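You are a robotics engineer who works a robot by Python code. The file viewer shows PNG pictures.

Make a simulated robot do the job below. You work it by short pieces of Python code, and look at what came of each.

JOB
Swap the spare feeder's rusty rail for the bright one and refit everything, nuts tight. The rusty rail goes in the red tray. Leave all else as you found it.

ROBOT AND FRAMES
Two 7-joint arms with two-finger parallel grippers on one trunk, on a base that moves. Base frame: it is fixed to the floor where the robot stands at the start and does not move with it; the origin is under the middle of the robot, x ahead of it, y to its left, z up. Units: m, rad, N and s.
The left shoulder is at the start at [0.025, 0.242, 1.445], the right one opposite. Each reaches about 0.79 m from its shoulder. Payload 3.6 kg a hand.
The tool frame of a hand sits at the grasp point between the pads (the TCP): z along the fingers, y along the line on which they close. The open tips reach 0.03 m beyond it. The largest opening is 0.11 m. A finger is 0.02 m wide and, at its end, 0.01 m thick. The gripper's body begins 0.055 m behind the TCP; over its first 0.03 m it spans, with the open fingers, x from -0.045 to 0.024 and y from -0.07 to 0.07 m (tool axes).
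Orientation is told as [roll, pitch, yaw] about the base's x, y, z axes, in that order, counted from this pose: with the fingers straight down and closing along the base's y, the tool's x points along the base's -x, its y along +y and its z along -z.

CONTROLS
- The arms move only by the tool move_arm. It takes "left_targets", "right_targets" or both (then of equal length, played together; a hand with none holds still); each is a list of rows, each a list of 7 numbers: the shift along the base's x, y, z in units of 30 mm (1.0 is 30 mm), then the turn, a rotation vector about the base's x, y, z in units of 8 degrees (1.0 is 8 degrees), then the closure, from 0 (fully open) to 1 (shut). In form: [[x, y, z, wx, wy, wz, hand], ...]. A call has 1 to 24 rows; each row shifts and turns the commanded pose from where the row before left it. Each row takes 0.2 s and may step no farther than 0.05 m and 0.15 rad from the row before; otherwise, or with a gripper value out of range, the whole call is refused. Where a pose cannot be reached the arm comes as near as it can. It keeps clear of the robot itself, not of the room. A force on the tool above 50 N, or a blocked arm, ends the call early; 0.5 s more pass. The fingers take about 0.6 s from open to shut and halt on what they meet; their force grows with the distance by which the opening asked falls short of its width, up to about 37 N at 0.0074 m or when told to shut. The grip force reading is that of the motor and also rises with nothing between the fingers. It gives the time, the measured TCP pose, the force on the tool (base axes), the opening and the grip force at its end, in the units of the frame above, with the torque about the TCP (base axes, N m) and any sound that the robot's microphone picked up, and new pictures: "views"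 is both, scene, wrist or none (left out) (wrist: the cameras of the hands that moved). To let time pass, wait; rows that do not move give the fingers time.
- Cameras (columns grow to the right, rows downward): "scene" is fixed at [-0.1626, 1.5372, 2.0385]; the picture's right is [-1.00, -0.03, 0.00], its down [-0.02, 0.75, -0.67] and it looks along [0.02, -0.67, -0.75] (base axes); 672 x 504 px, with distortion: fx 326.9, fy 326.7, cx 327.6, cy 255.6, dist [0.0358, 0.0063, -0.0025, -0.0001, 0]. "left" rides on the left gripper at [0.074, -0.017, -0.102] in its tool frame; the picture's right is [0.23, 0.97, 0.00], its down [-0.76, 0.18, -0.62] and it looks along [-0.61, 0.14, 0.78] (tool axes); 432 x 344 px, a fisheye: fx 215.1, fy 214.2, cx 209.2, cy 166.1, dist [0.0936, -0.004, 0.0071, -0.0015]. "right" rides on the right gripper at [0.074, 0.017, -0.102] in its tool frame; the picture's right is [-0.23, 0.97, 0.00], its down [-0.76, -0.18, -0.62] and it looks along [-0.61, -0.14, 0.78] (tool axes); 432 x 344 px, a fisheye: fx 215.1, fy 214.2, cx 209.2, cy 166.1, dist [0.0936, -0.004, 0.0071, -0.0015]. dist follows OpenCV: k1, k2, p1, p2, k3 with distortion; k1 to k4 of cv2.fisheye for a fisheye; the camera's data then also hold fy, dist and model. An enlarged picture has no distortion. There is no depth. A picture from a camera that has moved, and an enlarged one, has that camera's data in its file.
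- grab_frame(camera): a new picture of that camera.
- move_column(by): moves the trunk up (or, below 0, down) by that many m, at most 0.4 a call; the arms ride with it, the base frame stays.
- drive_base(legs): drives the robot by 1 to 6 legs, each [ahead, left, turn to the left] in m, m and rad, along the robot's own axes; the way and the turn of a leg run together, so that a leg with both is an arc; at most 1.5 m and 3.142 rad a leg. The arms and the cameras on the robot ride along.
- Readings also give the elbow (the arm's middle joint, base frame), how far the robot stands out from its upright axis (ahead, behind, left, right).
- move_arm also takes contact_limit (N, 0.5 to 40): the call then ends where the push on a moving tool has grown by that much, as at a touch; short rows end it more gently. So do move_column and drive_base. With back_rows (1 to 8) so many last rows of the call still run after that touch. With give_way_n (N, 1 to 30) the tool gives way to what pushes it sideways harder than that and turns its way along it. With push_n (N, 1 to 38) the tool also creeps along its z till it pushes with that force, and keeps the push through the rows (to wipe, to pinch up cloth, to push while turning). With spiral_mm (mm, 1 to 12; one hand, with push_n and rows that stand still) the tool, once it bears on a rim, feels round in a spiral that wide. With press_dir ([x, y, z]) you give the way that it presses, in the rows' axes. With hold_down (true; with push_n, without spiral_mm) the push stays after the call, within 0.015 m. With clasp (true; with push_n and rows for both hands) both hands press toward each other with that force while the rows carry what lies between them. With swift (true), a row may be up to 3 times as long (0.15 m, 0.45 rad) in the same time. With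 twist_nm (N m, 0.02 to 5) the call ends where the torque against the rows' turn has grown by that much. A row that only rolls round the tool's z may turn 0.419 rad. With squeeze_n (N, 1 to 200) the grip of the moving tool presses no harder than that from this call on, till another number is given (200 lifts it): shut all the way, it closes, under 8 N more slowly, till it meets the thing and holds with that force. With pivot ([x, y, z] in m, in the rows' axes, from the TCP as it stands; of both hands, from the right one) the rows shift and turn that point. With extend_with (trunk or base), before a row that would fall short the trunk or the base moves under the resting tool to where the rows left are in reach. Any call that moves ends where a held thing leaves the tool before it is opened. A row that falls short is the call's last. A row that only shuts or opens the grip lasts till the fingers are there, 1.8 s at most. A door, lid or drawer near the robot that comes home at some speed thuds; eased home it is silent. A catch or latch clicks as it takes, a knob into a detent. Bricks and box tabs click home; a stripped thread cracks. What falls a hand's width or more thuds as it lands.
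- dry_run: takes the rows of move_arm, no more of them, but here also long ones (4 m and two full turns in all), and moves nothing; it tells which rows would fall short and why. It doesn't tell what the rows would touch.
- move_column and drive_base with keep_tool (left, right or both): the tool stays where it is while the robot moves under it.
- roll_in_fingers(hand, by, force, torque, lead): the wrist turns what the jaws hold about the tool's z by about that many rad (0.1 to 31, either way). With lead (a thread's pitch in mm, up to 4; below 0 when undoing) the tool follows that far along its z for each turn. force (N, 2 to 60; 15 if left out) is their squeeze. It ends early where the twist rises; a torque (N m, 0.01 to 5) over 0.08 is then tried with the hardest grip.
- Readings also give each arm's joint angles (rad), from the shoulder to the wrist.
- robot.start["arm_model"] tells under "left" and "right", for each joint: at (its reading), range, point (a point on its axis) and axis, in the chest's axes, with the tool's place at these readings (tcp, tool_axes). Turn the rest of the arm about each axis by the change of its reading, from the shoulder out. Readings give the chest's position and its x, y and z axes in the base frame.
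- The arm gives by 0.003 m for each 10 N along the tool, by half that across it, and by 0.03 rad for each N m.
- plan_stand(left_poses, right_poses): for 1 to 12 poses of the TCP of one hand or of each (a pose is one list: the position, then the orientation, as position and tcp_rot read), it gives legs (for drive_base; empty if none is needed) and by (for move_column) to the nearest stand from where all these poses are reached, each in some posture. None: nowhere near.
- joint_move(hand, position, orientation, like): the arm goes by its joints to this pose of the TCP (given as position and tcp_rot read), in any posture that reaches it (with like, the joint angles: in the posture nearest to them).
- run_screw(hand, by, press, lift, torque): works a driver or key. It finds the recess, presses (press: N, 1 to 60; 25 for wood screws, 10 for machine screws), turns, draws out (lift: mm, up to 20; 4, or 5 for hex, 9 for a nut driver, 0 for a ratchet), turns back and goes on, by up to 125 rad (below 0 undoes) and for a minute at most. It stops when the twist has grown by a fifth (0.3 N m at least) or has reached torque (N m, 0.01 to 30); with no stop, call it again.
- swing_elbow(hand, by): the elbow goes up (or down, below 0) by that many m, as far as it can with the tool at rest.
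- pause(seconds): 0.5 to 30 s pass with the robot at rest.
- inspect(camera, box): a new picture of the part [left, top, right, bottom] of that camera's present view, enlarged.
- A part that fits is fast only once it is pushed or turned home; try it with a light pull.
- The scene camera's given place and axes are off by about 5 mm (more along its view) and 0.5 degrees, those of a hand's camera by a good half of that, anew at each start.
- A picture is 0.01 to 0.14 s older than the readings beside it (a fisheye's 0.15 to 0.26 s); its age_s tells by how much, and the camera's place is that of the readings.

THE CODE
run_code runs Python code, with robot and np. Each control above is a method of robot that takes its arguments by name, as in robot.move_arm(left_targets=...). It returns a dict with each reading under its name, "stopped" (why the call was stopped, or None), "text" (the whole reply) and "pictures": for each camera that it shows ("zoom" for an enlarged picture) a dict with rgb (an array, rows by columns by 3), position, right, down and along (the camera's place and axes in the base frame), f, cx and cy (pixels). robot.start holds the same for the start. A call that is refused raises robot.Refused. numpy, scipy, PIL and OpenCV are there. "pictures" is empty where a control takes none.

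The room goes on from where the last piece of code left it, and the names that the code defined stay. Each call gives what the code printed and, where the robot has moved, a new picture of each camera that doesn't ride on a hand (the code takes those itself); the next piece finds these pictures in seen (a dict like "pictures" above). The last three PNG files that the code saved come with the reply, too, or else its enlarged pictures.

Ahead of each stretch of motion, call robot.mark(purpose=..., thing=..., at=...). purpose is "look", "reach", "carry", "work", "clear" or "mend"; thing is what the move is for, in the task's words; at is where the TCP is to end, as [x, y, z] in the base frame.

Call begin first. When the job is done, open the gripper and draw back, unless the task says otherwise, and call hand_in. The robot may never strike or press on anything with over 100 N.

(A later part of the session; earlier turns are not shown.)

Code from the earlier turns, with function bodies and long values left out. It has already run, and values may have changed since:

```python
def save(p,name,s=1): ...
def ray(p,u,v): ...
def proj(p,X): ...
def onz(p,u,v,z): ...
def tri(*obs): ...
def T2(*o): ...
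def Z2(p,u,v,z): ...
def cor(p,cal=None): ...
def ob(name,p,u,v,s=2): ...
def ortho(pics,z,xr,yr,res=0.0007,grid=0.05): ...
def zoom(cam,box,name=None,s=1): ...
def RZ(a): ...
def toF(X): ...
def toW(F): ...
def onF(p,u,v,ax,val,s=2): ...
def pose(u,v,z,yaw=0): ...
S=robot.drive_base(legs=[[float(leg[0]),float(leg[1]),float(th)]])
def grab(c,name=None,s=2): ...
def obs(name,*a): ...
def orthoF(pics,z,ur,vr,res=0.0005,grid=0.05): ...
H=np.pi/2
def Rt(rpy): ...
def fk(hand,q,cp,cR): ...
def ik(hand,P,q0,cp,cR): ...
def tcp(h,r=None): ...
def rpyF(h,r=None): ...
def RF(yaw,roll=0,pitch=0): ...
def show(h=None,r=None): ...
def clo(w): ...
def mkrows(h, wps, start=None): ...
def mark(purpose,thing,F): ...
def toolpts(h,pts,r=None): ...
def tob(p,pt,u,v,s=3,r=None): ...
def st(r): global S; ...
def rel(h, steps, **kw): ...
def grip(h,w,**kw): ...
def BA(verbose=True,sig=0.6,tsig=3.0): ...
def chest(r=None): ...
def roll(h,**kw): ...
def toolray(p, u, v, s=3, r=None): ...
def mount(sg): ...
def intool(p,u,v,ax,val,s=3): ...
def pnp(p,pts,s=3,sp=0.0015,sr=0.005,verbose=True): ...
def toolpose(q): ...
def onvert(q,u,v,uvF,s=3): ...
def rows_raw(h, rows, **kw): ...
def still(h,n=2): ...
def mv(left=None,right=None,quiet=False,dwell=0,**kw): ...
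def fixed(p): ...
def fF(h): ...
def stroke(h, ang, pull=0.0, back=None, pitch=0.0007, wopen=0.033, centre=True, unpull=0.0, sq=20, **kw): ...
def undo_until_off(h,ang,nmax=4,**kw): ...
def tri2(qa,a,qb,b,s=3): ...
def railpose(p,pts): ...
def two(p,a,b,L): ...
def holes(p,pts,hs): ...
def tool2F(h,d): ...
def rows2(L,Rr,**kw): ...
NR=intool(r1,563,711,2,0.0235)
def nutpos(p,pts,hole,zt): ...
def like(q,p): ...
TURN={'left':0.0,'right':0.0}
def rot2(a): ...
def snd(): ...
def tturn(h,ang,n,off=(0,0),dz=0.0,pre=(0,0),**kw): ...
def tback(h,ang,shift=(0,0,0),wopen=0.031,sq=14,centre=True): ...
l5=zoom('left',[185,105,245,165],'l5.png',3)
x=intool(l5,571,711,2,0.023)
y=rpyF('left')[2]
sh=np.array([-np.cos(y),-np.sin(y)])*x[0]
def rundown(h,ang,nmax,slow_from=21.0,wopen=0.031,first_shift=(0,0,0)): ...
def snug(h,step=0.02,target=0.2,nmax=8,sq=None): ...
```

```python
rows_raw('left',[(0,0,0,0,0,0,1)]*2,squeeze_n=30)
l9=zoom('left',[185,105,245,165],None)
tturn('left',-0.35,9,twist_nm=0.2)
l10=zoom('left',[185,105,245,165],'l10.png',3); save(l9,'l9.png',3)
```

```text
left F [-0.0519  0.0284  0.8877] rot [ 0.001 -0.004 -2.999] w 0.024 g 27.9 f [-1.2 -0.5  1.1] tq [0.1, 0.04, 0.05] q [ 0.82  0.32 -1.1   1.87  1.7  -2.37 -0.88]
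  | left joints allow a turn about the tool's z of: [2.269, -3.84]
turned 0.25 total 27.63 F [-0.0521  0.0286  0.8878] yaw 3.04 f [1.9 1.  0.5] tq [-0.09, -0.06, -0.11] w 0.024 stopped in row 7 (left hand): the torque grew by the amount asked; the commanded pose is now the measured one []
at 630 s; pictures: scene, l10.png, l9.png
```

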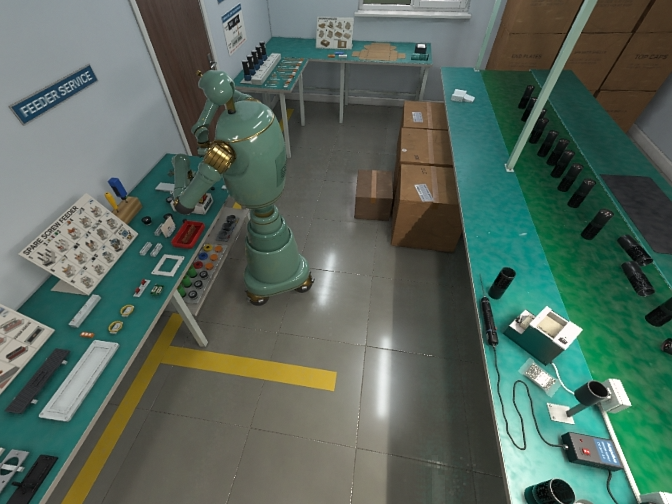

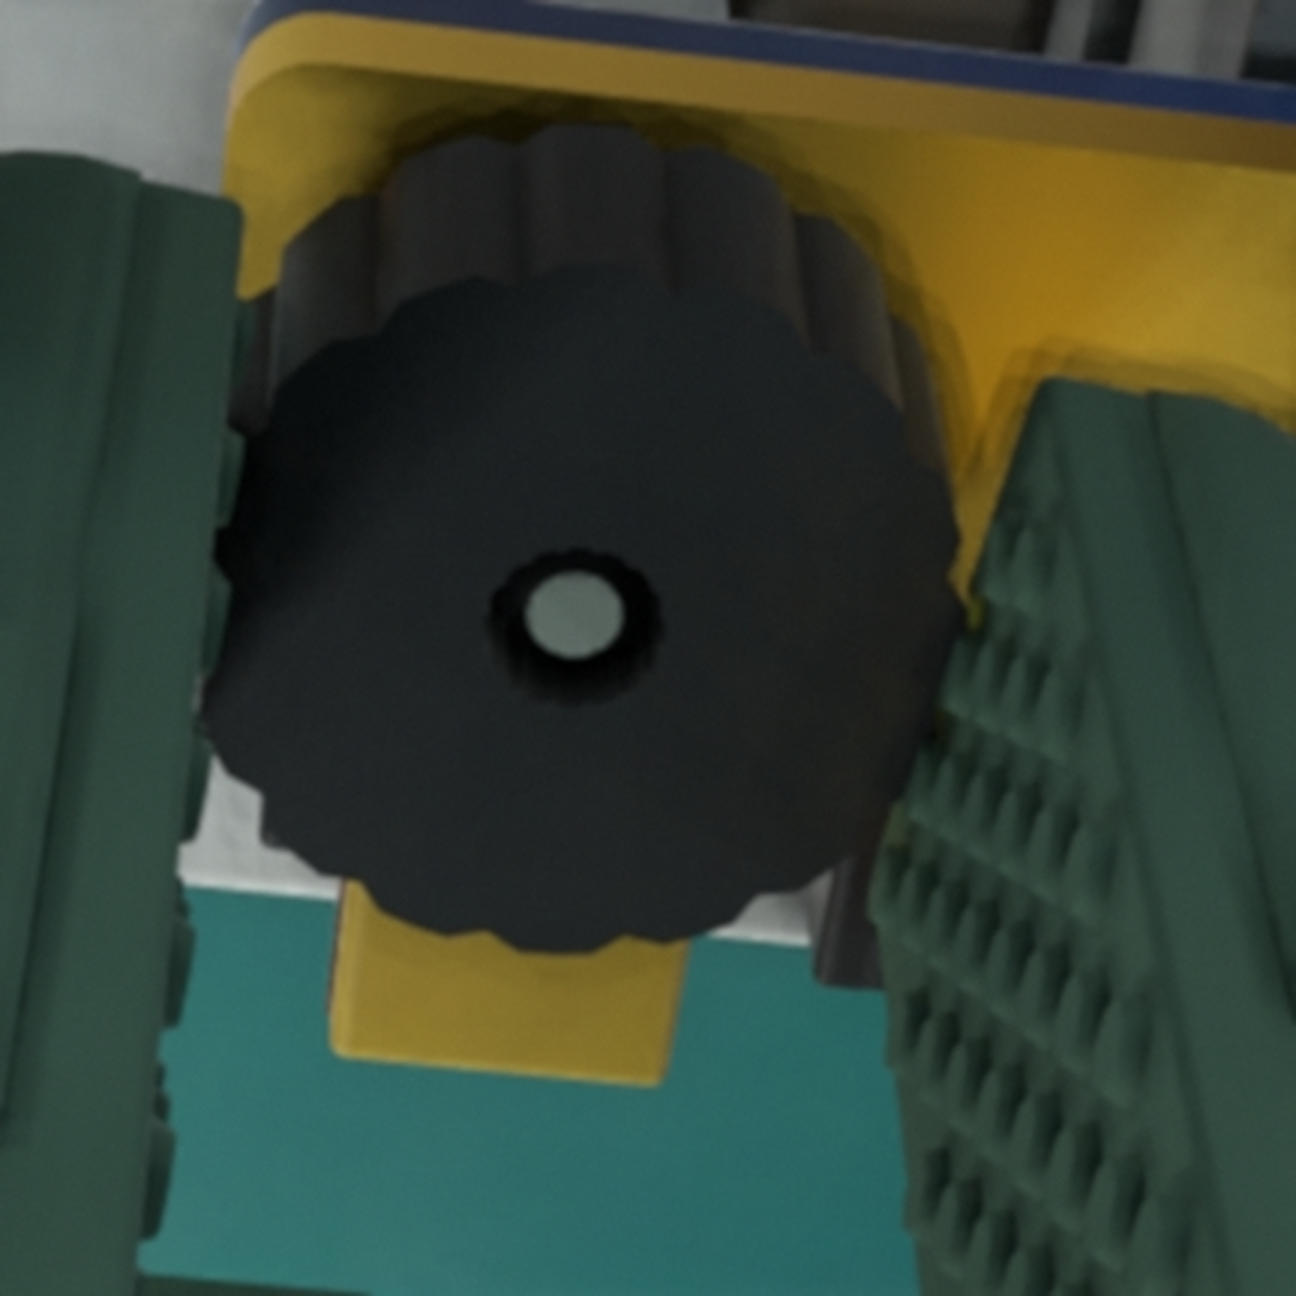

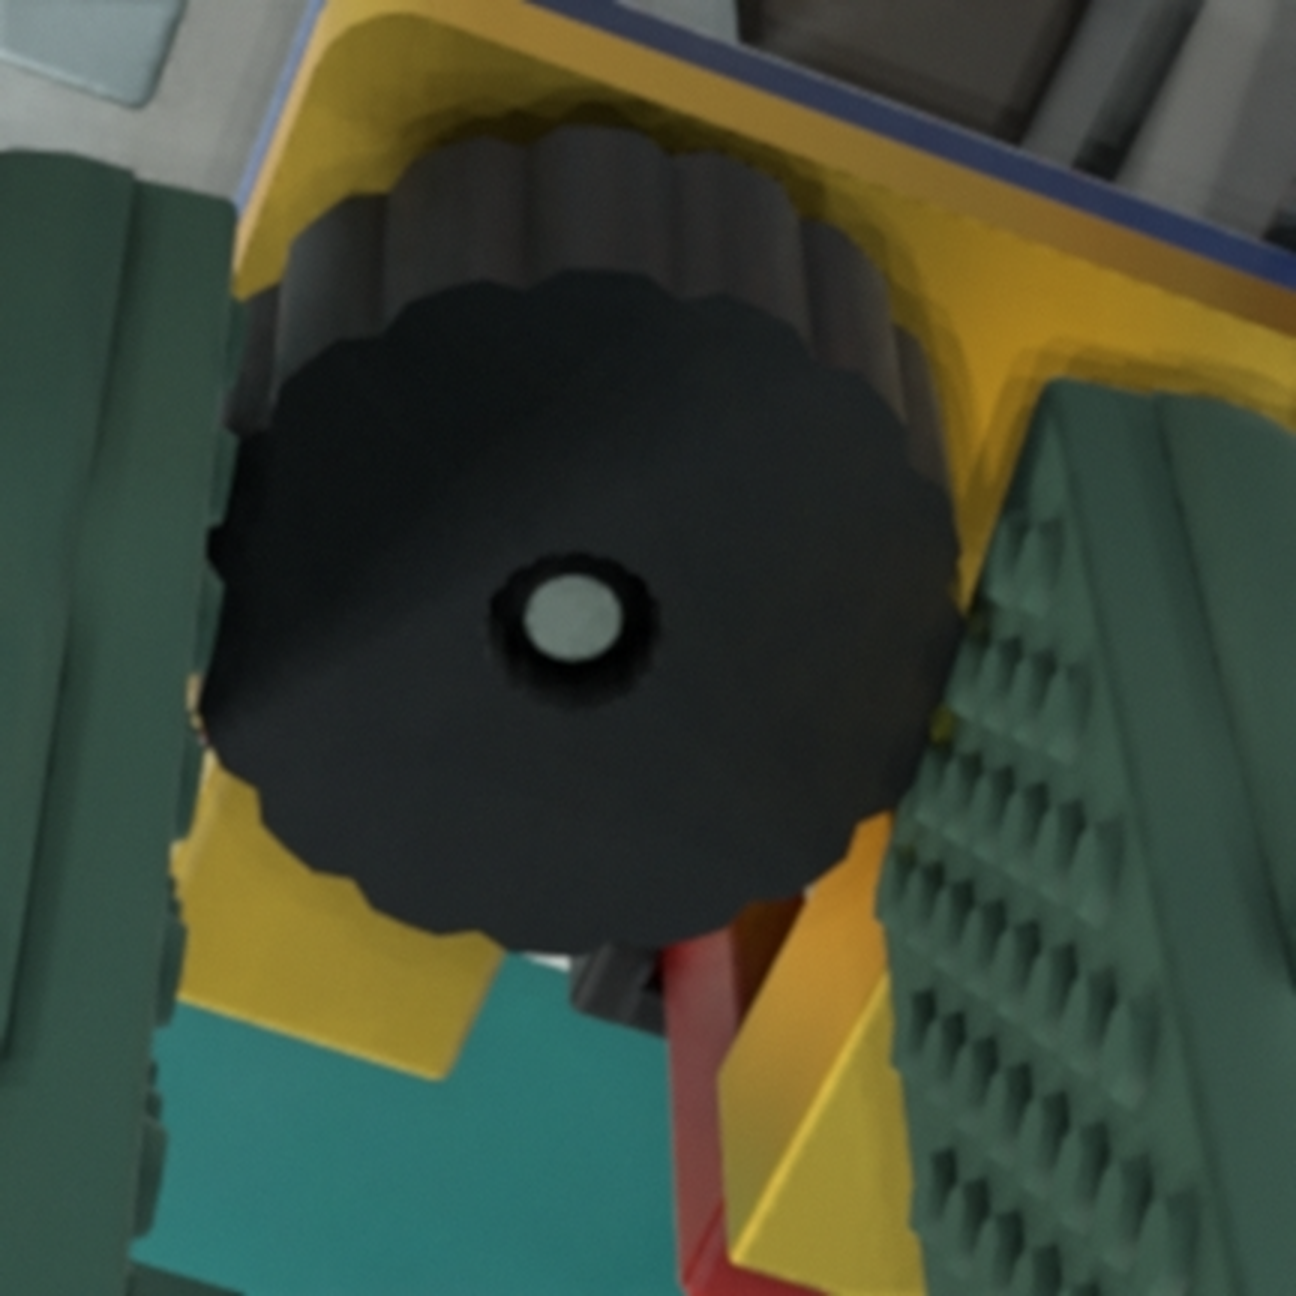

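```python
mark('clear','left front thumb nut',(0.029,0.2353,0.90))
grip('left',0.031)
mark('carry','right front thumb nut',(-0.0526,-0.028,0.887))
yr=0.22; offR=np.array([-np.cos(yr),-np.sin(yr)])*NR[0]; print(offR)
tu,tv=-0.0526-offR[0],-0.028-offR[1]
mv(left=[(None,None,0.935,None,None,0.025),(0.0,0.17,0.94,-2.0,None,0.035),(0.029,0.2353,0.90,-H,0.028,0.03)],
   right=[(None,None,None,None,None)]*4+[(-0.07,-0.05,0.925,0.15,None,0.035),(tu-0.001,tv,0.915,yr,None,0.015),(tu,tv,0.903,None,None,0.007)],dwell=2)
r4=zoom('right',[110,30,310,200],'r4.png',3)
r5=zoom('right',[175,105,235,165],'r5.png',3)
```

```text
left F [-0.0524  0.0289  0.8879] rot [0.007 0.001 3.041] w 0.031 g 0.0 f [-0.9  0.7  0.4] tq [-0.04, 0.0, -0.06] q [ 0.8   0.32 -1.08  1.88  1.69 -2.38 -1.12]
  | left joints allow a turn about the tool's z of: [1.92, -4.189]
[-0.0011 -0.0003]
left F [0.0291 0.2363 0.9001] rot [ 0.002 -0.005 -1.571] w 0.028 g 0.1 f [-0.2  0.6  0.1] tq [-0.01, -0.01, 0.01] q [ 0.87  0.79 -0.94  1.76  1.73 -2.03 -0.13]
right F [-0.0538 -0.0253  0.9038] rot [0.001 0.    0.219] w 0.024 g 13.7 f [-0.6 -0.3  0. ] tq [0.01, 0.0, 0.01] q [ 1.65  0.14 -2.01  1.75 -2.06  1.35 -2.1 ]
  | left joints allow a turn about the tool's z of: [2.967, -3.142]
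  | right joints allow a turn about the tool's z of: [5.585, -0.873]
at 634 s; pictures: scene, r4.png, r5.png
```

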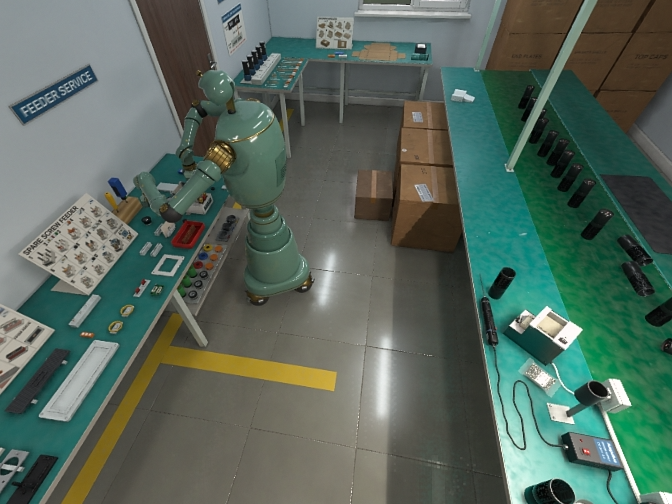

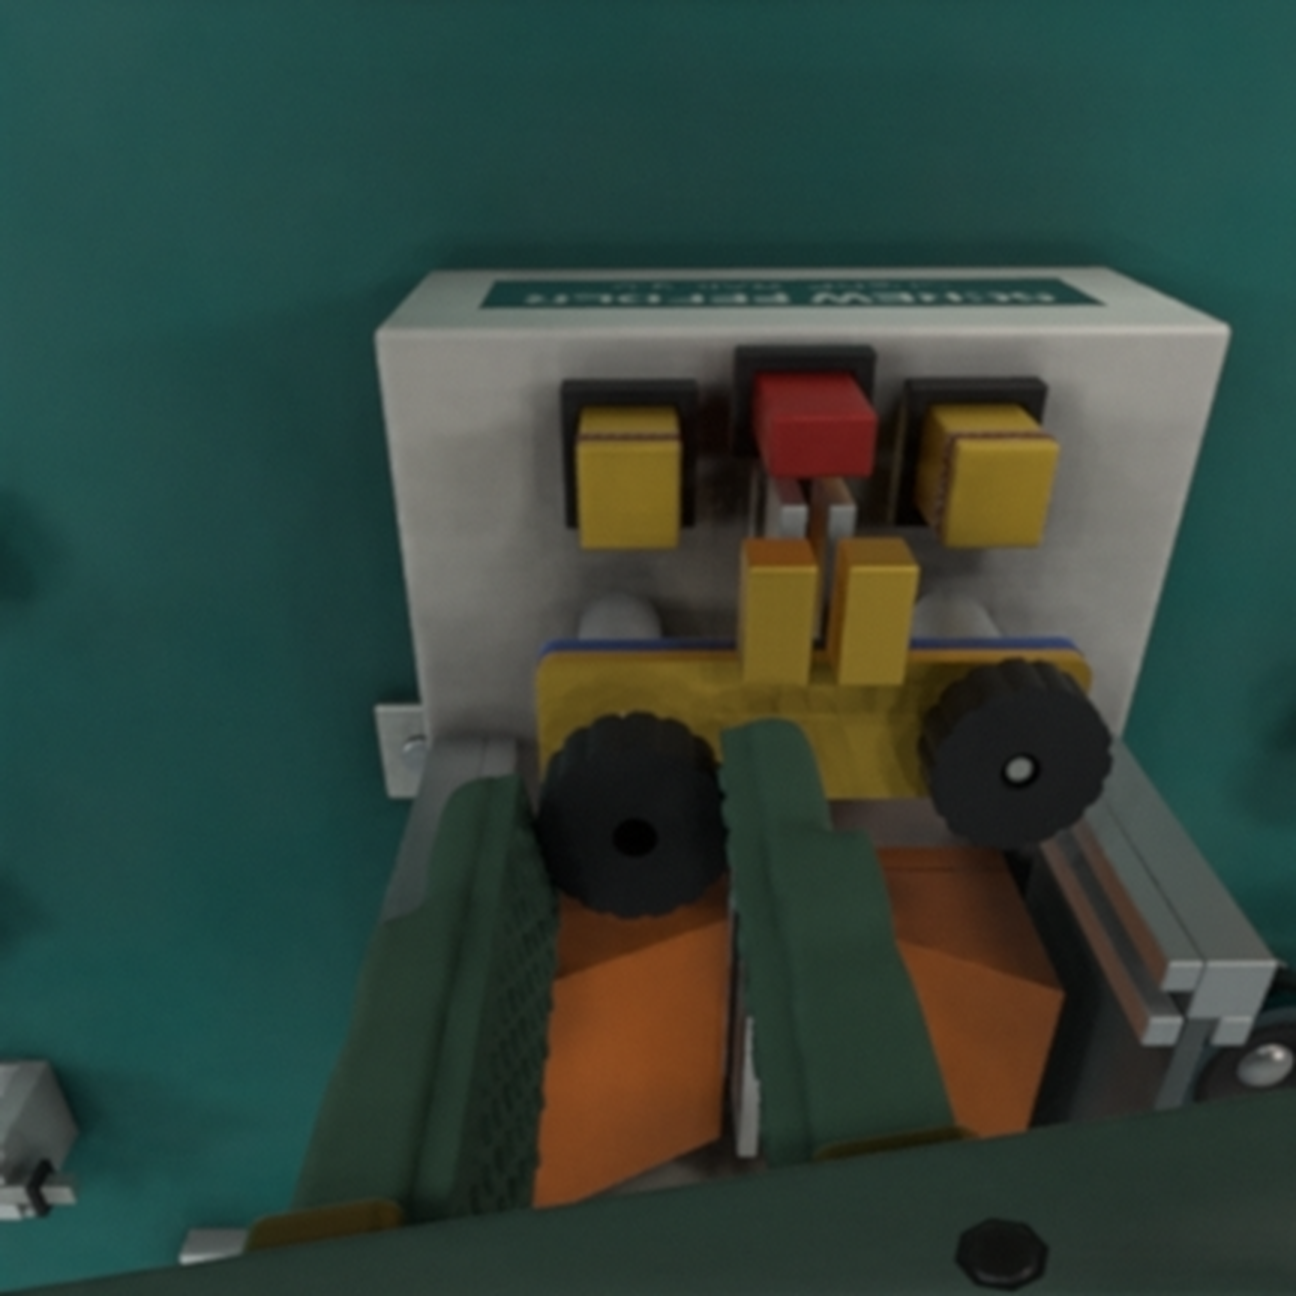

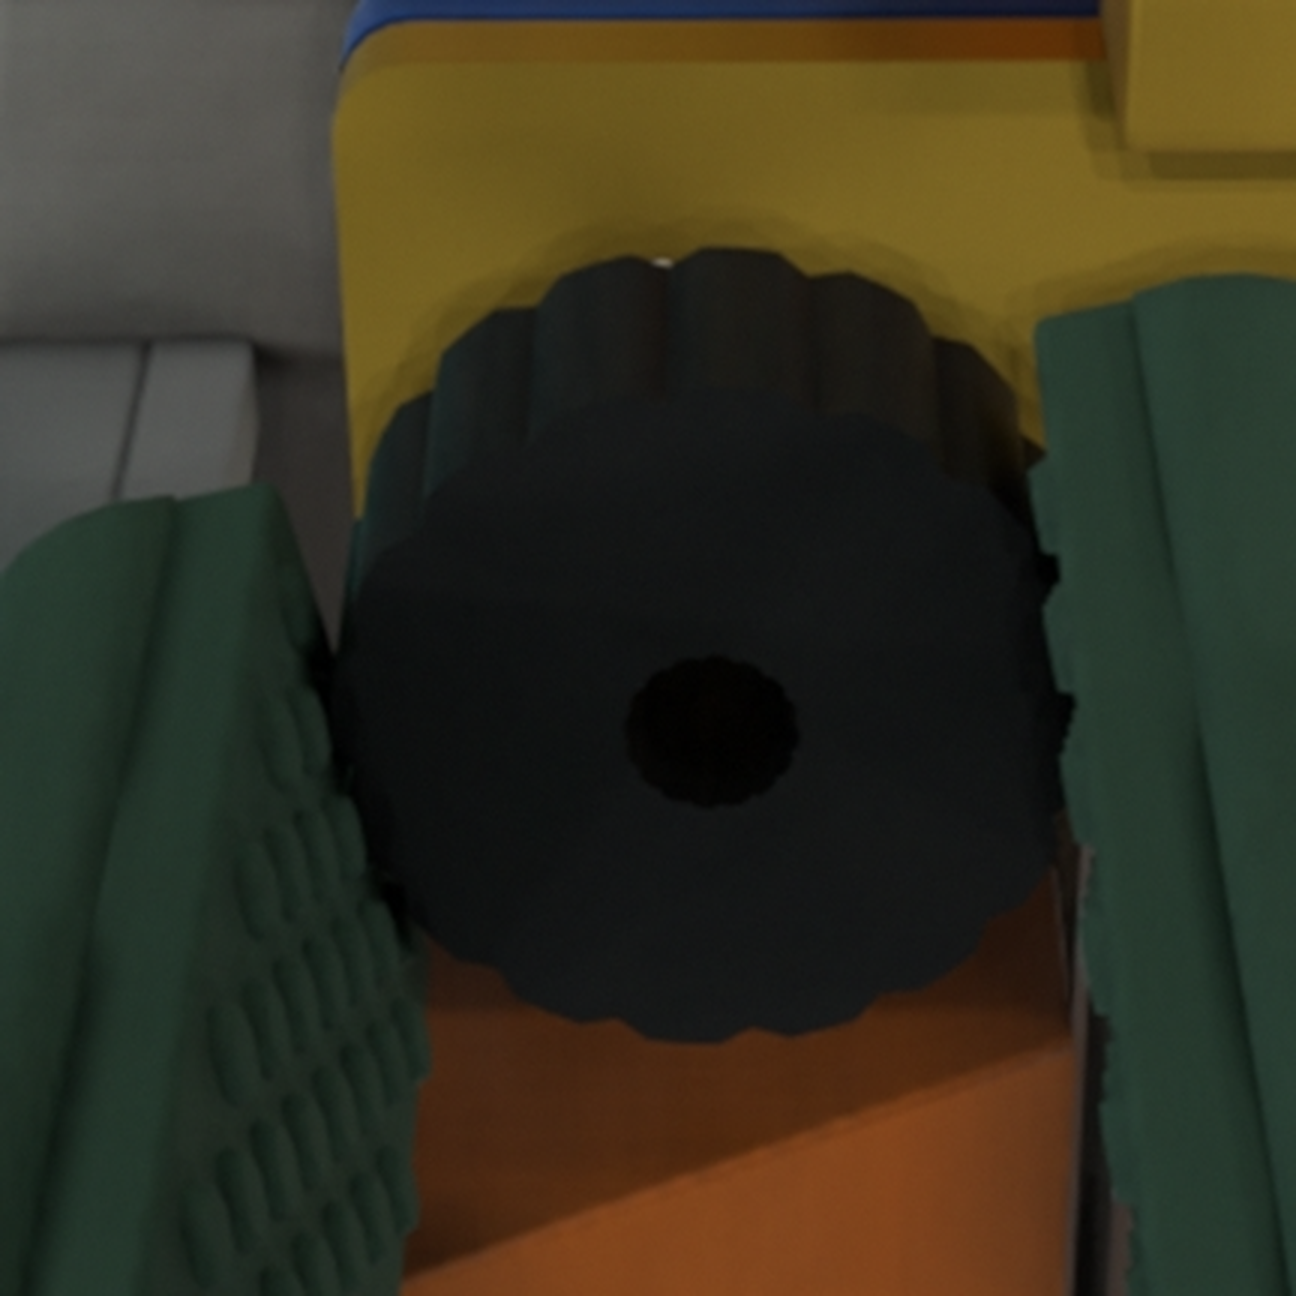

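```python
q,c=nutpos(r4,[('bt',376,334),('bt2',1230,328),('bb',433,271),('bb2',1107,267),('sL',1019,768),('pFLo',1276,961),('pFLi',1167,963),('pFLg',1143,1044),('redFR',774,419),('pfR',516,738),('tabRc',376,706)],(635,837),0.0235)
q5=like(q,r5); e=onF(q5,662,260,2,0.8472,3); cam=toF(q['position']); d=(e-cam)[:2]; d/=np.linalg.norm(d); print('stud',e[:2]+0.002*d,'nut',onF(q5,712,731,2,toolpose(q)[0][2]-0.0235,3))
```

```text
pnp res [0.4 0.1 0.6 0.9 1.2 2.7 2.7 6.5 0.9 0.5 0. ] d [-2.5 -0.   0.1  0.6 -0.5 -0.4]
tool [-0.0527 -0.0257  0.9035] [ 0.0003 -0.0031  0.2227]
nut top [-0.0541 -0.0254  0.88  ]
stud [-0.053  -0.0274] nut [-0.0539 -0.0254  0.88  ]
at 634 s; pictures: none, as the robot has not moved
```

```python
rows_raw('right',[(0.0013,-0.0024,-0.001,0,0,0,1),(0,0,-0.002,0,0,0,1),(0,0,-0.002,0,0,0,1)]+[(0,0,-0.002,0,0,0,1)]*8,contact_limit=2.5)
r6=zoom('right',[175,105,235,165],'r6.png',3)
```

```text
right F [-0.0509 -0.0284  0.8904] rot [0.002 0.    0.219] w 0.024 g 13.4 f [-0.3  1.4 -1.1] tq [0.07, 0.0, -0.02] q [ 1.62  0.14 -2.02  1.74 -2.08  1.33 -2.1 ]
STOPPED stopped in row 8 (right hand): the force on the tool changed by as much as was asked; the commanded pose now lies on the row's line, as far along as the tool got
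  | right joints allow a turn about the tool's z of: [5.585, -0.873]
  | stopped in row 8 (right hand): the force on the tool changed by as much as was asked; the commanded pose now lies on the row's line, as far along as the tool got
at 636 s; pictures: scene, r6.png
```

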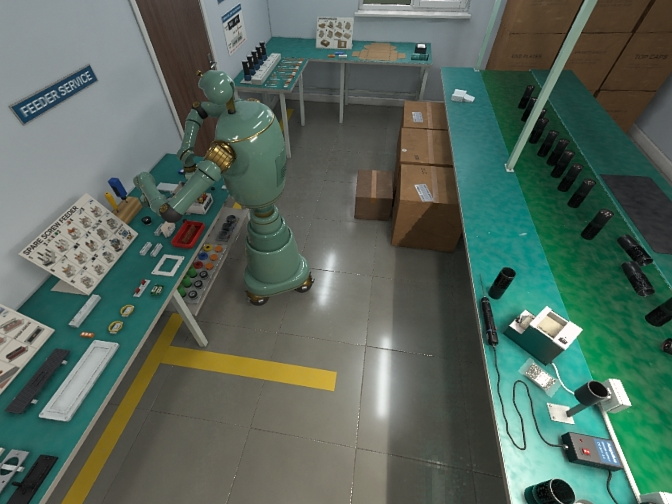

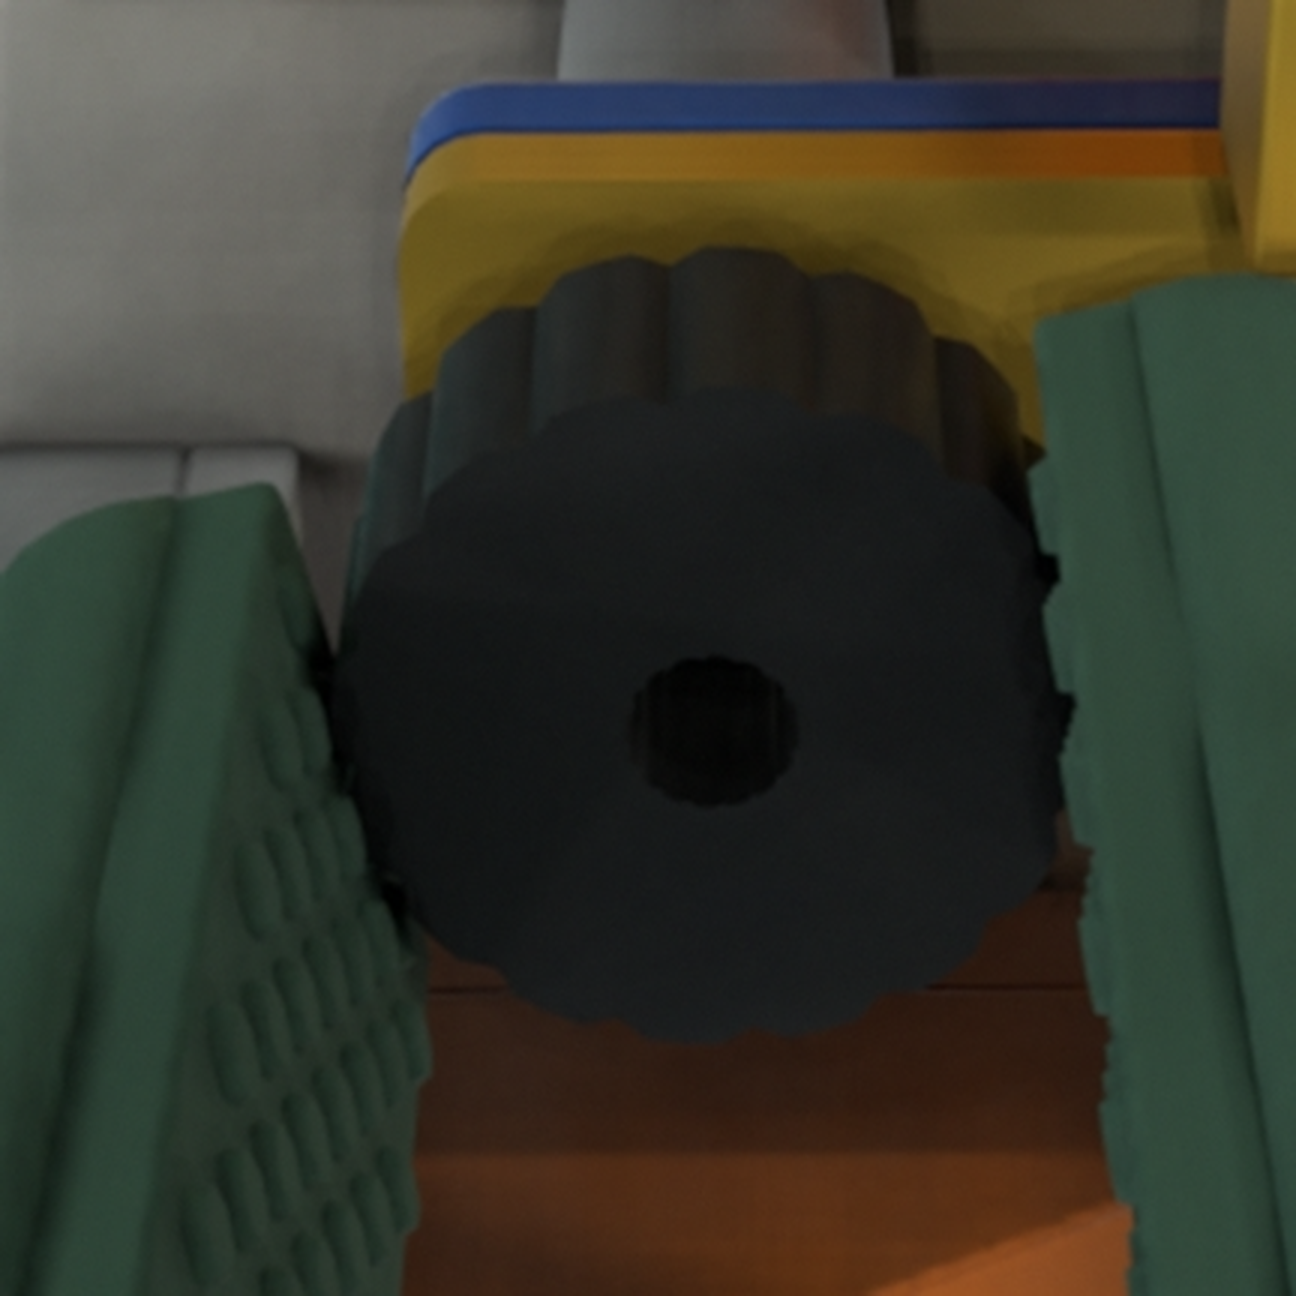

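```python
rows_raw('right',[(0,0.0004,-0.001,0,0,0,1)]+[(0,0,-0.0012,0,0,0,1)]*4,contact_limit=3)
r7=zoom('right',[175,105,235,165],'r7.png',3)
```

```text
right F [-0.0506 -0.0287  0.8887] rot [0.005 0.001 0.221] w 0.024 g 13.5 f [-1.5  2.9  1.3] tq [0.04, 0.01, -0.05] q [ 1.62  0.14 -2.02  1.73 -2.08  1.32 -2.1 ]
STOPPED stopped in row 4 (right hand): the force on the tool changed by as much as was asked; the commanded pose now lies on the row's line, as far along as the tool got
  | right joints allow a turn about the tool's z of: [5.585, -1.047]
  | stopped in row 4 (right hand): the force on the tool changed by as much as was asked; the commanded pose now lies on the row's line, as far along as the tool got
at 637 s; pictures: scene, r7.png
```

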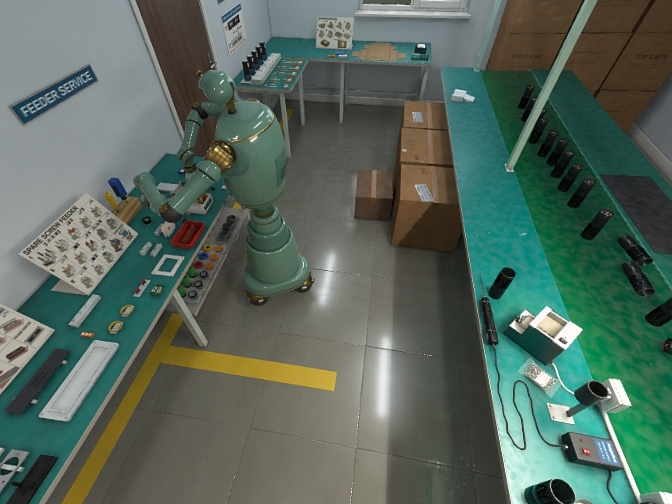

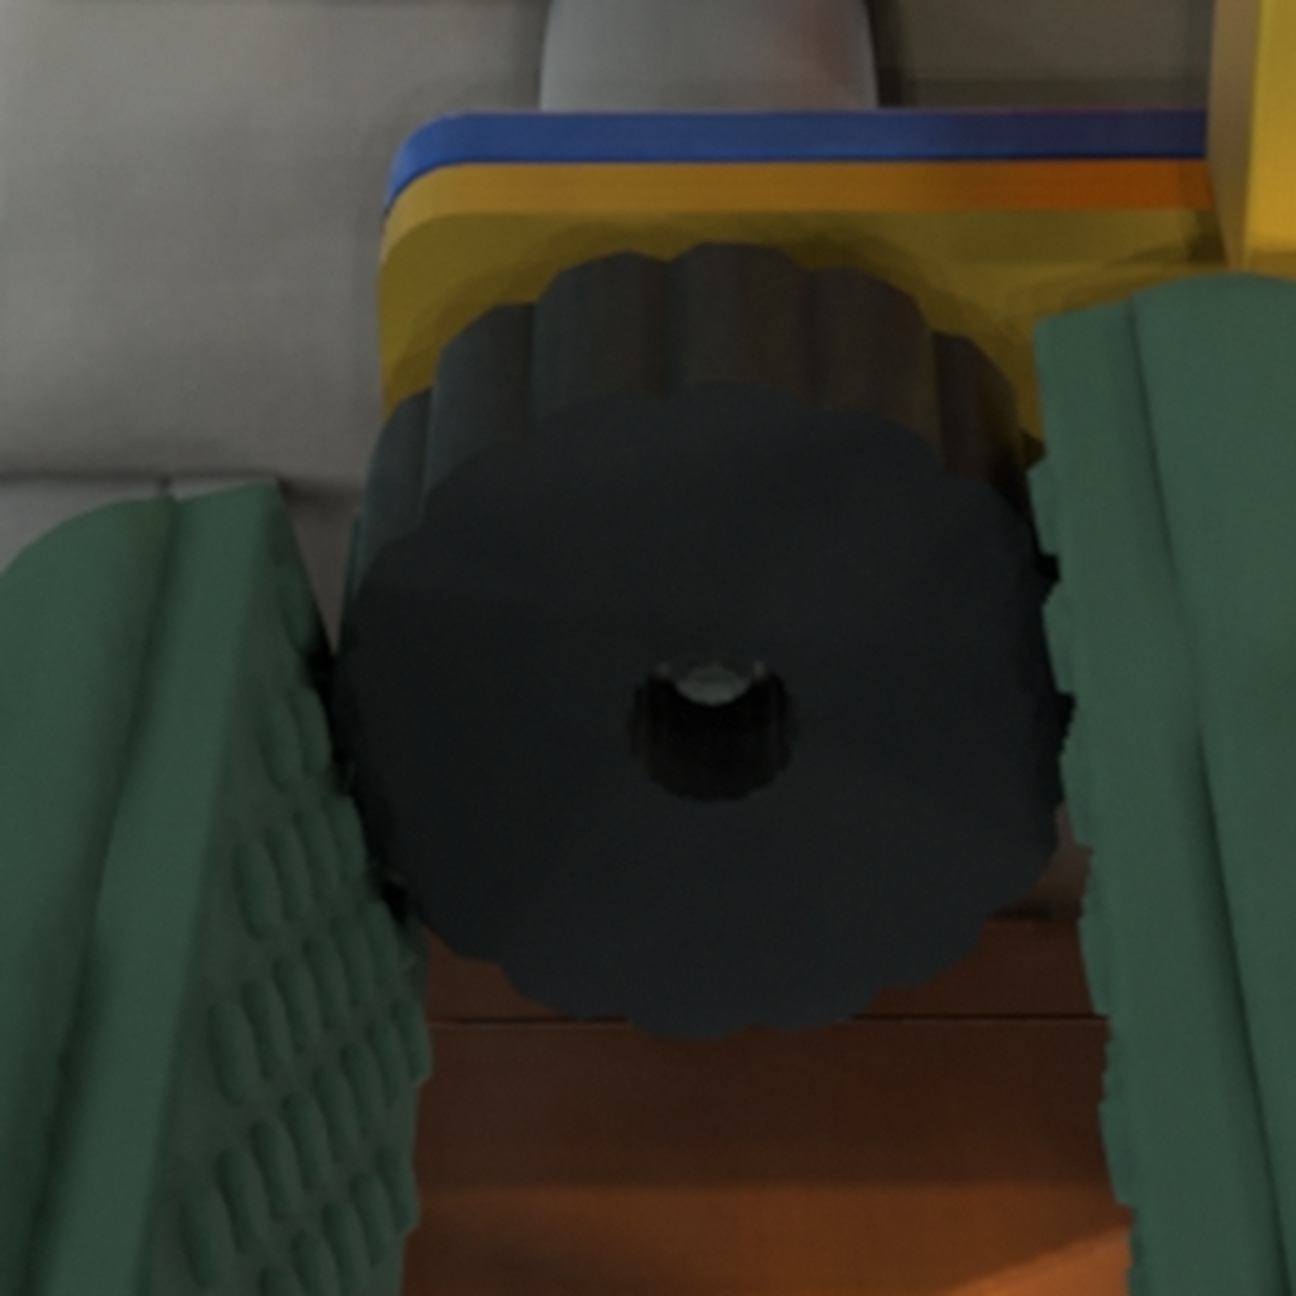

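```python
def tback(h,ang,shift=(0,0,0),wopen=0.031,sq=14,centre=True):
    f=fF(h); c=np.clip(f[:2]*0.00009,-0.0008,0.0008)*(np.abs(f[:2])>1.5) if centre else np.zeros(2)
    o=clo(wopen); nb=int(np.ceil(abs(ang)/0.41)); s=np.array(shift,float)
    rows=[(c[0],c[1],0,0,0,0,o),(s[0],s[1],s[2],0,0,ang/nb,o)]+[(0,0,0,0,0,ang/nb,o)]*(nb-1)+[(0,0,0,0,0,0,o),(0,0,0,0,0,0,1)]
    rows_raw(h,rows,quiet=True,squeeze_n=sq)
    if S['stopped']: show(h)
    print('  regrip',tcp(h)[0],'yaw %.2f'%rpyF(h)[2],'f',np.round(fF(h),1),'tq',S[h+'_wrist_torque'])
mark('work','right front thumb nut',(-0.0526,-0.028,0.887))
x=intool(r7,712,726,2,0.0235); y=rpyF('right')[2]; off=np.array([-np.cos(y),-np.sin(y)])*x[0]; print(x,off)
tturn('right',-1.98,5,off=off,dz=-0.0005,pre=(-0.0002,0.0004),twist_nm=0.15)
if not S['stopped']:
    sh=rot2(-1.98)@off
    rundown('right',1.98,5,first_shift=(sh[0],sh[1],-0.0005))
r8=zoom('right',[175,105,235,165],'r8.png',3)
```

```text
[0.0013 0.0006 0.0235] [-0.0013 -0.0003]
turned 1.99 total 1.99 F [-0.0521 -0.03    0.8873] yaw -1.76 f [1.4 0.8 1.4] tq [0.02, 0.02, -0.03] w 0.0239  []
  regrip [-0.0535 -0.0295  0.8874] yaw 0.22 f [1.2 2.4 1. ] tq [0.02, 0.02, 0.03]
turned 1.98 total 3.97 F [-0.0524 -0.0278  0.8866] yaw -1.76 f [0.5 2.9 0.3] tq [0.07, -0.03, -0.03] w 0.0237  []
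  regrip [-0.0522 -0.0282  0.8865] yaw 0.22 f [2.  0.3 2.3] tq [0.03, -0.05, 0.02]
turned 1.98 total 5.95 F [-0.0521 -0.0282  0.888 ] yaw -1.76 f [-1.8  0.2 -0.2] tq [-0.02, 0.0, 0.03] w 0.0244  []
  regrip [-0.052  -0.0282  0.888 ] yaw 0.22 f [ 1.   0.3 -0.1] tq [-0.03, -0.01, 0.01]
turned 1.99 total 7.94 F [-0.0524 -0.0287  0.8879] yaw -1.77 f [-1.2 -0.4  1.4] tq [0.01, 0.03, 0.01] w 0.0246  []
  regrip [-0.052  -0.0283  0.8881] yaw 0.22 f [1.4 0.4 0.9] tq [-0.03, -0.03, -0.03]
turned 1.98 total 9.92 F [-0.0524 -0.028   0.8881] yaw -1.76 f [2.6 0.1 1.5] tq [0.03, -0.02, -0.03] w 0.0235  []
  regrip [-0.0519 -0.0281  0.8884] yaw 0.22 f [ 0.6 -0.1  1.9] tq [0.01, -0.02, -0.02]
turned 1.98 total 11.90 F [-0.0518 -0.0283  0.8888] yaw -1.76 f [ 2.  -2.4  1.7] tq [-0.08, -0.02, -0.01] w 0.0235  []
at 665 s; pictures: scene, r8.png
```

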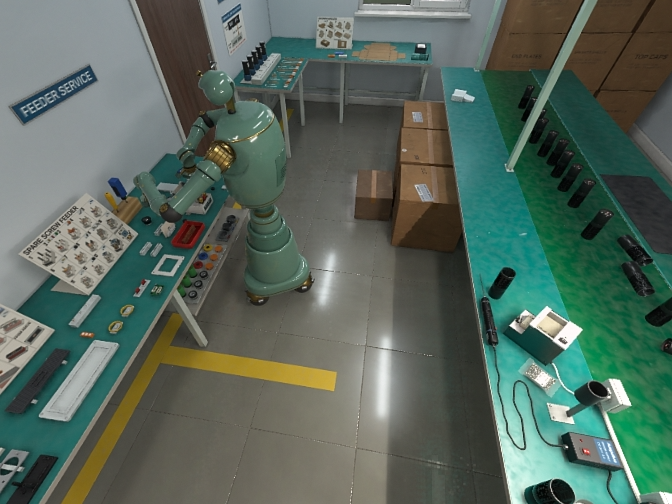

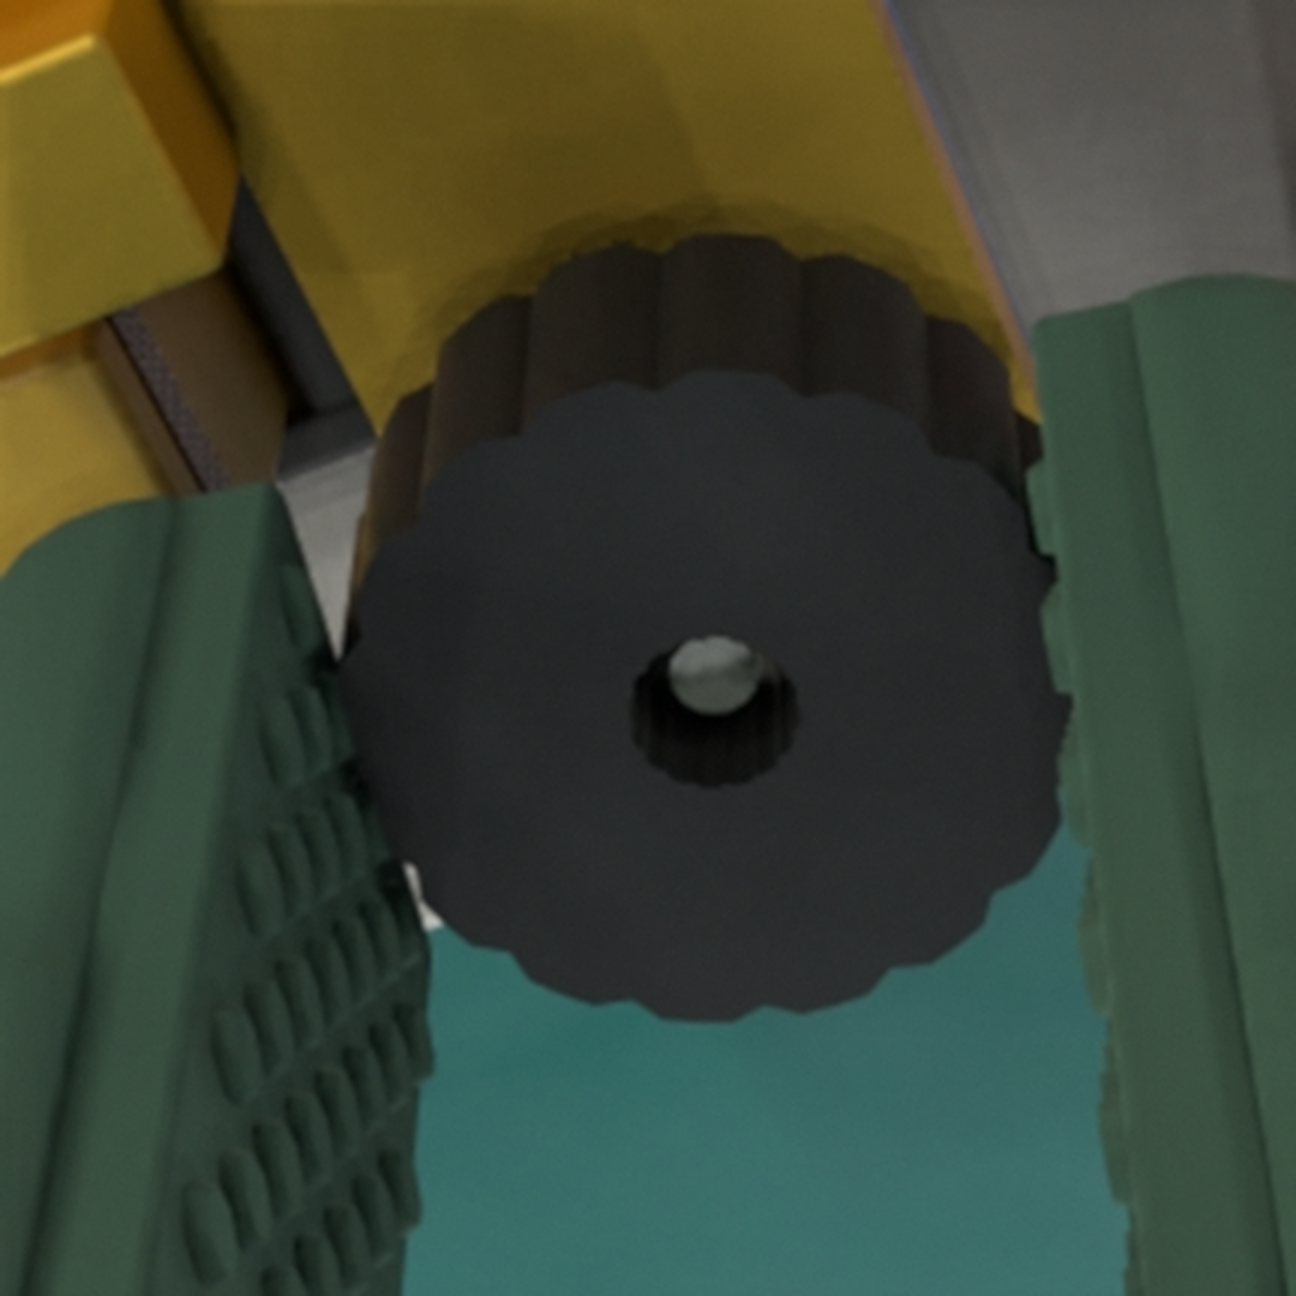

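```python
rundown('right',1.98,10,slow_from=23.0,first_shift=(0,0,-0.0006))
r9=zoom('right',[175,105,235,165],'r9.png',3)
```

```text
regrip [-0.053  -0.0276  0.8879] yaw 0.22 f [-1.9  0.1 -0.2] tq [-0.04, 0.02, 0.0]
turned 1.99 total 13.89 F [-0.0531 -0.0278  0.8879] yaw -1.77 f [-2.6 -1.   0. ] tq [-0.04, 0.04, 0.01] w 0.0241  []
  regrip [-0.0524 -0.0285  0.8876] yaw 0.22 f [ 1.5 -0.6  0.1] tq [0.04, 0.0, -0.01]
turned 1.99 total 15.87 F [-0.0521 -0.0283  0.8877] yaw -1.76 f [1.6 0.1 0.2] tq [0.0, -0.02, -0.03] w 0.0242  []
  regrip [-0.0522 -0.0282  0.8884] yaw 0.22 f [2.  0.4 1.3] tq [-0.02, -0.02, 0.02]
turned 1.99 total 17.86 F [-0.0523 -0.0275  0.8882] yaw -1.76 f [-0.6 -0.5 -0.2] tq [-0.01, 0.03, -0.03] w 0.0238  []
  regrip [-0.0538 -0.0273  0.8888] yaw 0.22 f [-0.7 -0.6  0.8] tq [-0.03, 0.05, 0.04]
turned 1.98 total 19.84 F [-0.0535 -0.0271  0.8887] yaw -1.76 f [ 1.5  0.1 -0.3] tq [-0.03, -0.11, -0.03] w 0.0239  []
  regrip [-0.0506 -0.0267  0.889 ] yaw 0.22 f [1.1 0.  1.7] tq [-0.05, -0.04, -0.01]
turned 1.99 total 21.83 F [-0.0518 -0.0294  0.8878] yaw -1.77 f [-1.9 -3.5  0.8] tq [-0.05, 0.14, 0.02] w 0.0243  []
  regrip [-0.0523 -0.029   0.8869] yaw 0.22 f [ 1.3  3.8 -0.2] tq [0.04, 0.02, -0.01]
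turned 1.98 total 23.82 F [-0.0522 -0.0291  0.8873] yaw -1.76 f [ 1.2 -0.2  0.3] tq [-0.03, -0.06, 0.02] w 0.0243  []
  regrip [-0.0524 -0.0288  0.8873] yaw 0.22 f [-1.  -1.2  0.4] tq [0.01, 0.01, 0.0]
turned 1.84 total 25.66 F [-0.0518 -0.0291  0.8874] yaw -1.62 f [-2.7  0.7  0.5] tq [0.02, 0.12, -0.1] w 0.0238 stopped in row 9 (right hand): the torque grew by the amount asked; the commanded pose is now the measured one []
at 701 s; pictures: scene, r9.png
```

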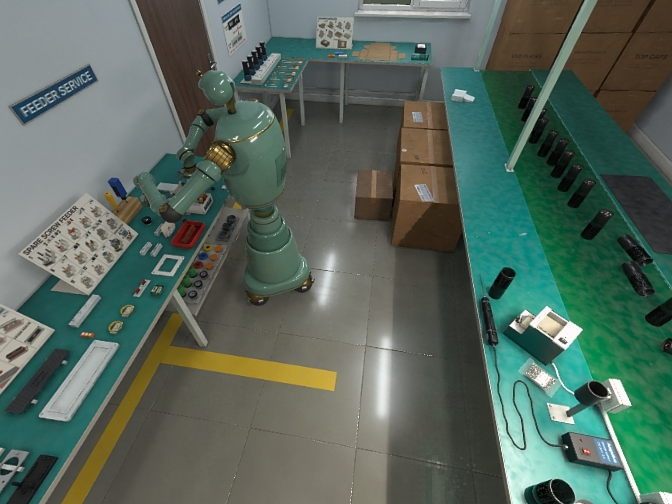

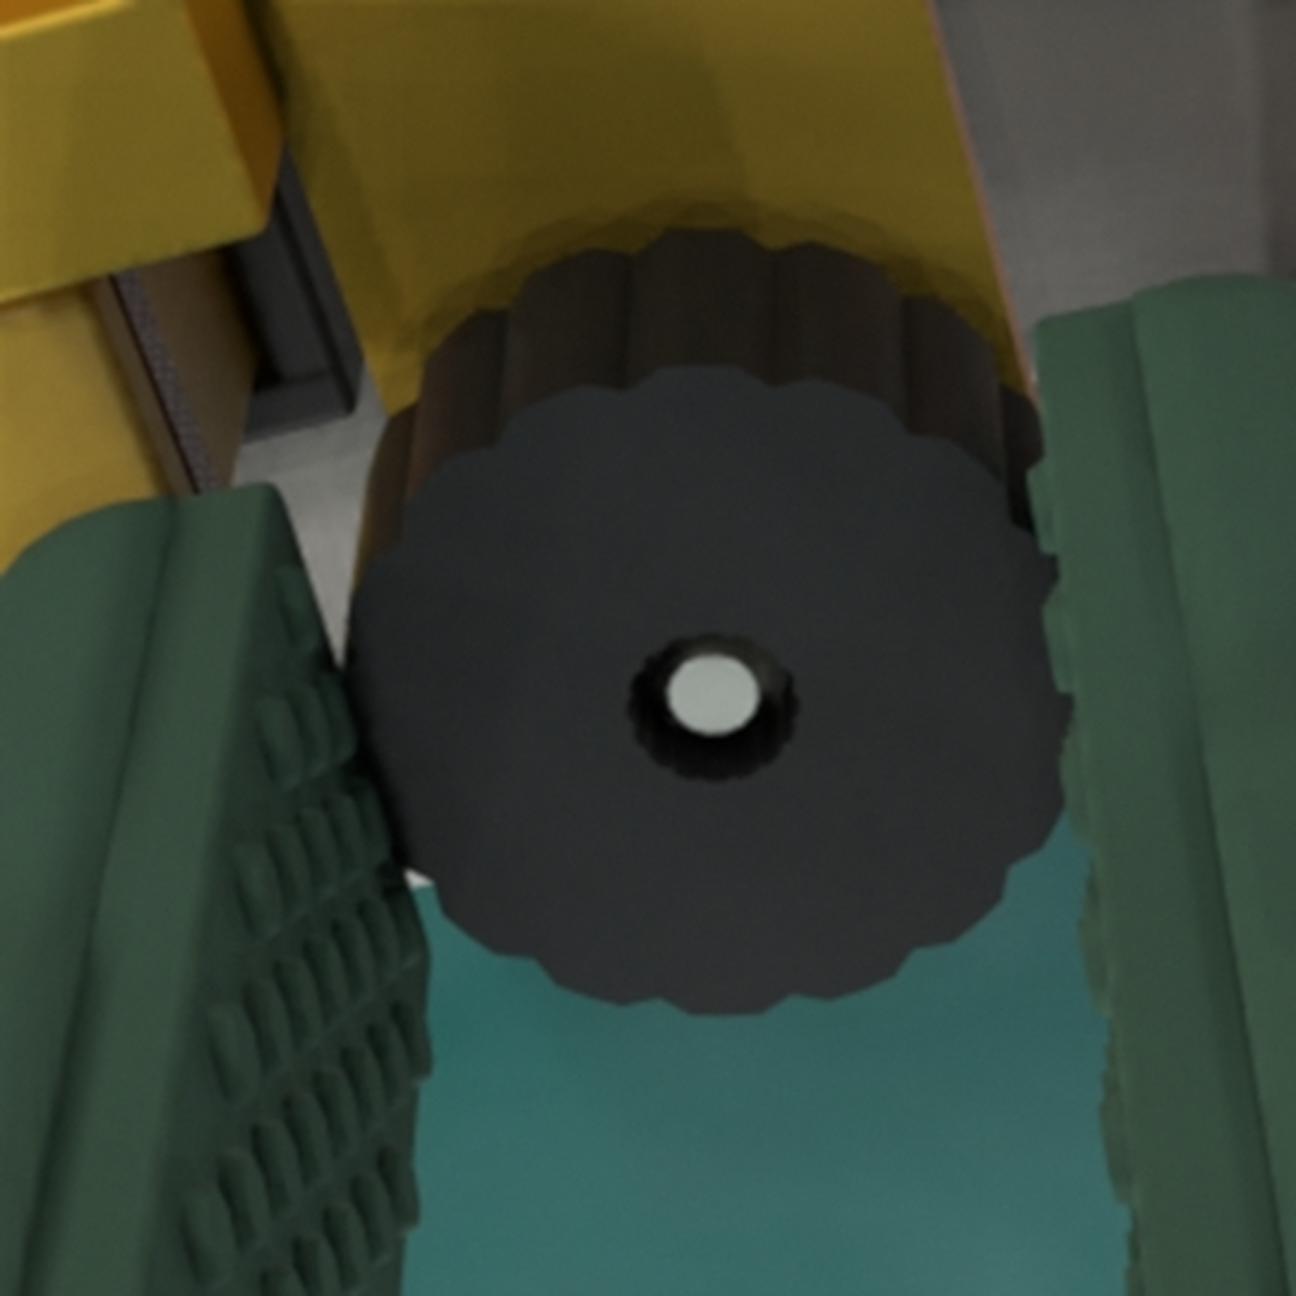

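```python
tback('right',0.8,sq=30)
ra=zoom('right',[175,105,235,165],None)
tturn('right',-0.6,15,twist_nm=0.24)
rb=zoom('right',[175,105,235,165],'rb.png',3); save(ra,'ra.png',3)
```

```text
regrip [-0.0516 -0.0289  0.8885] yaw -0.81 f [4.5 0.8 1.4] tq [-0.05, 0.01, 0.1]
turned 0.59 total 26.25 F [-0.0521 -0.0285  0.8884] yaw -1.41 f [-1.8 -0.5  0. ] tq [0.01, 0.01, 0.09] w 0.0232  []
at 708 s; pictures: scene, rb.png, ra.png
```

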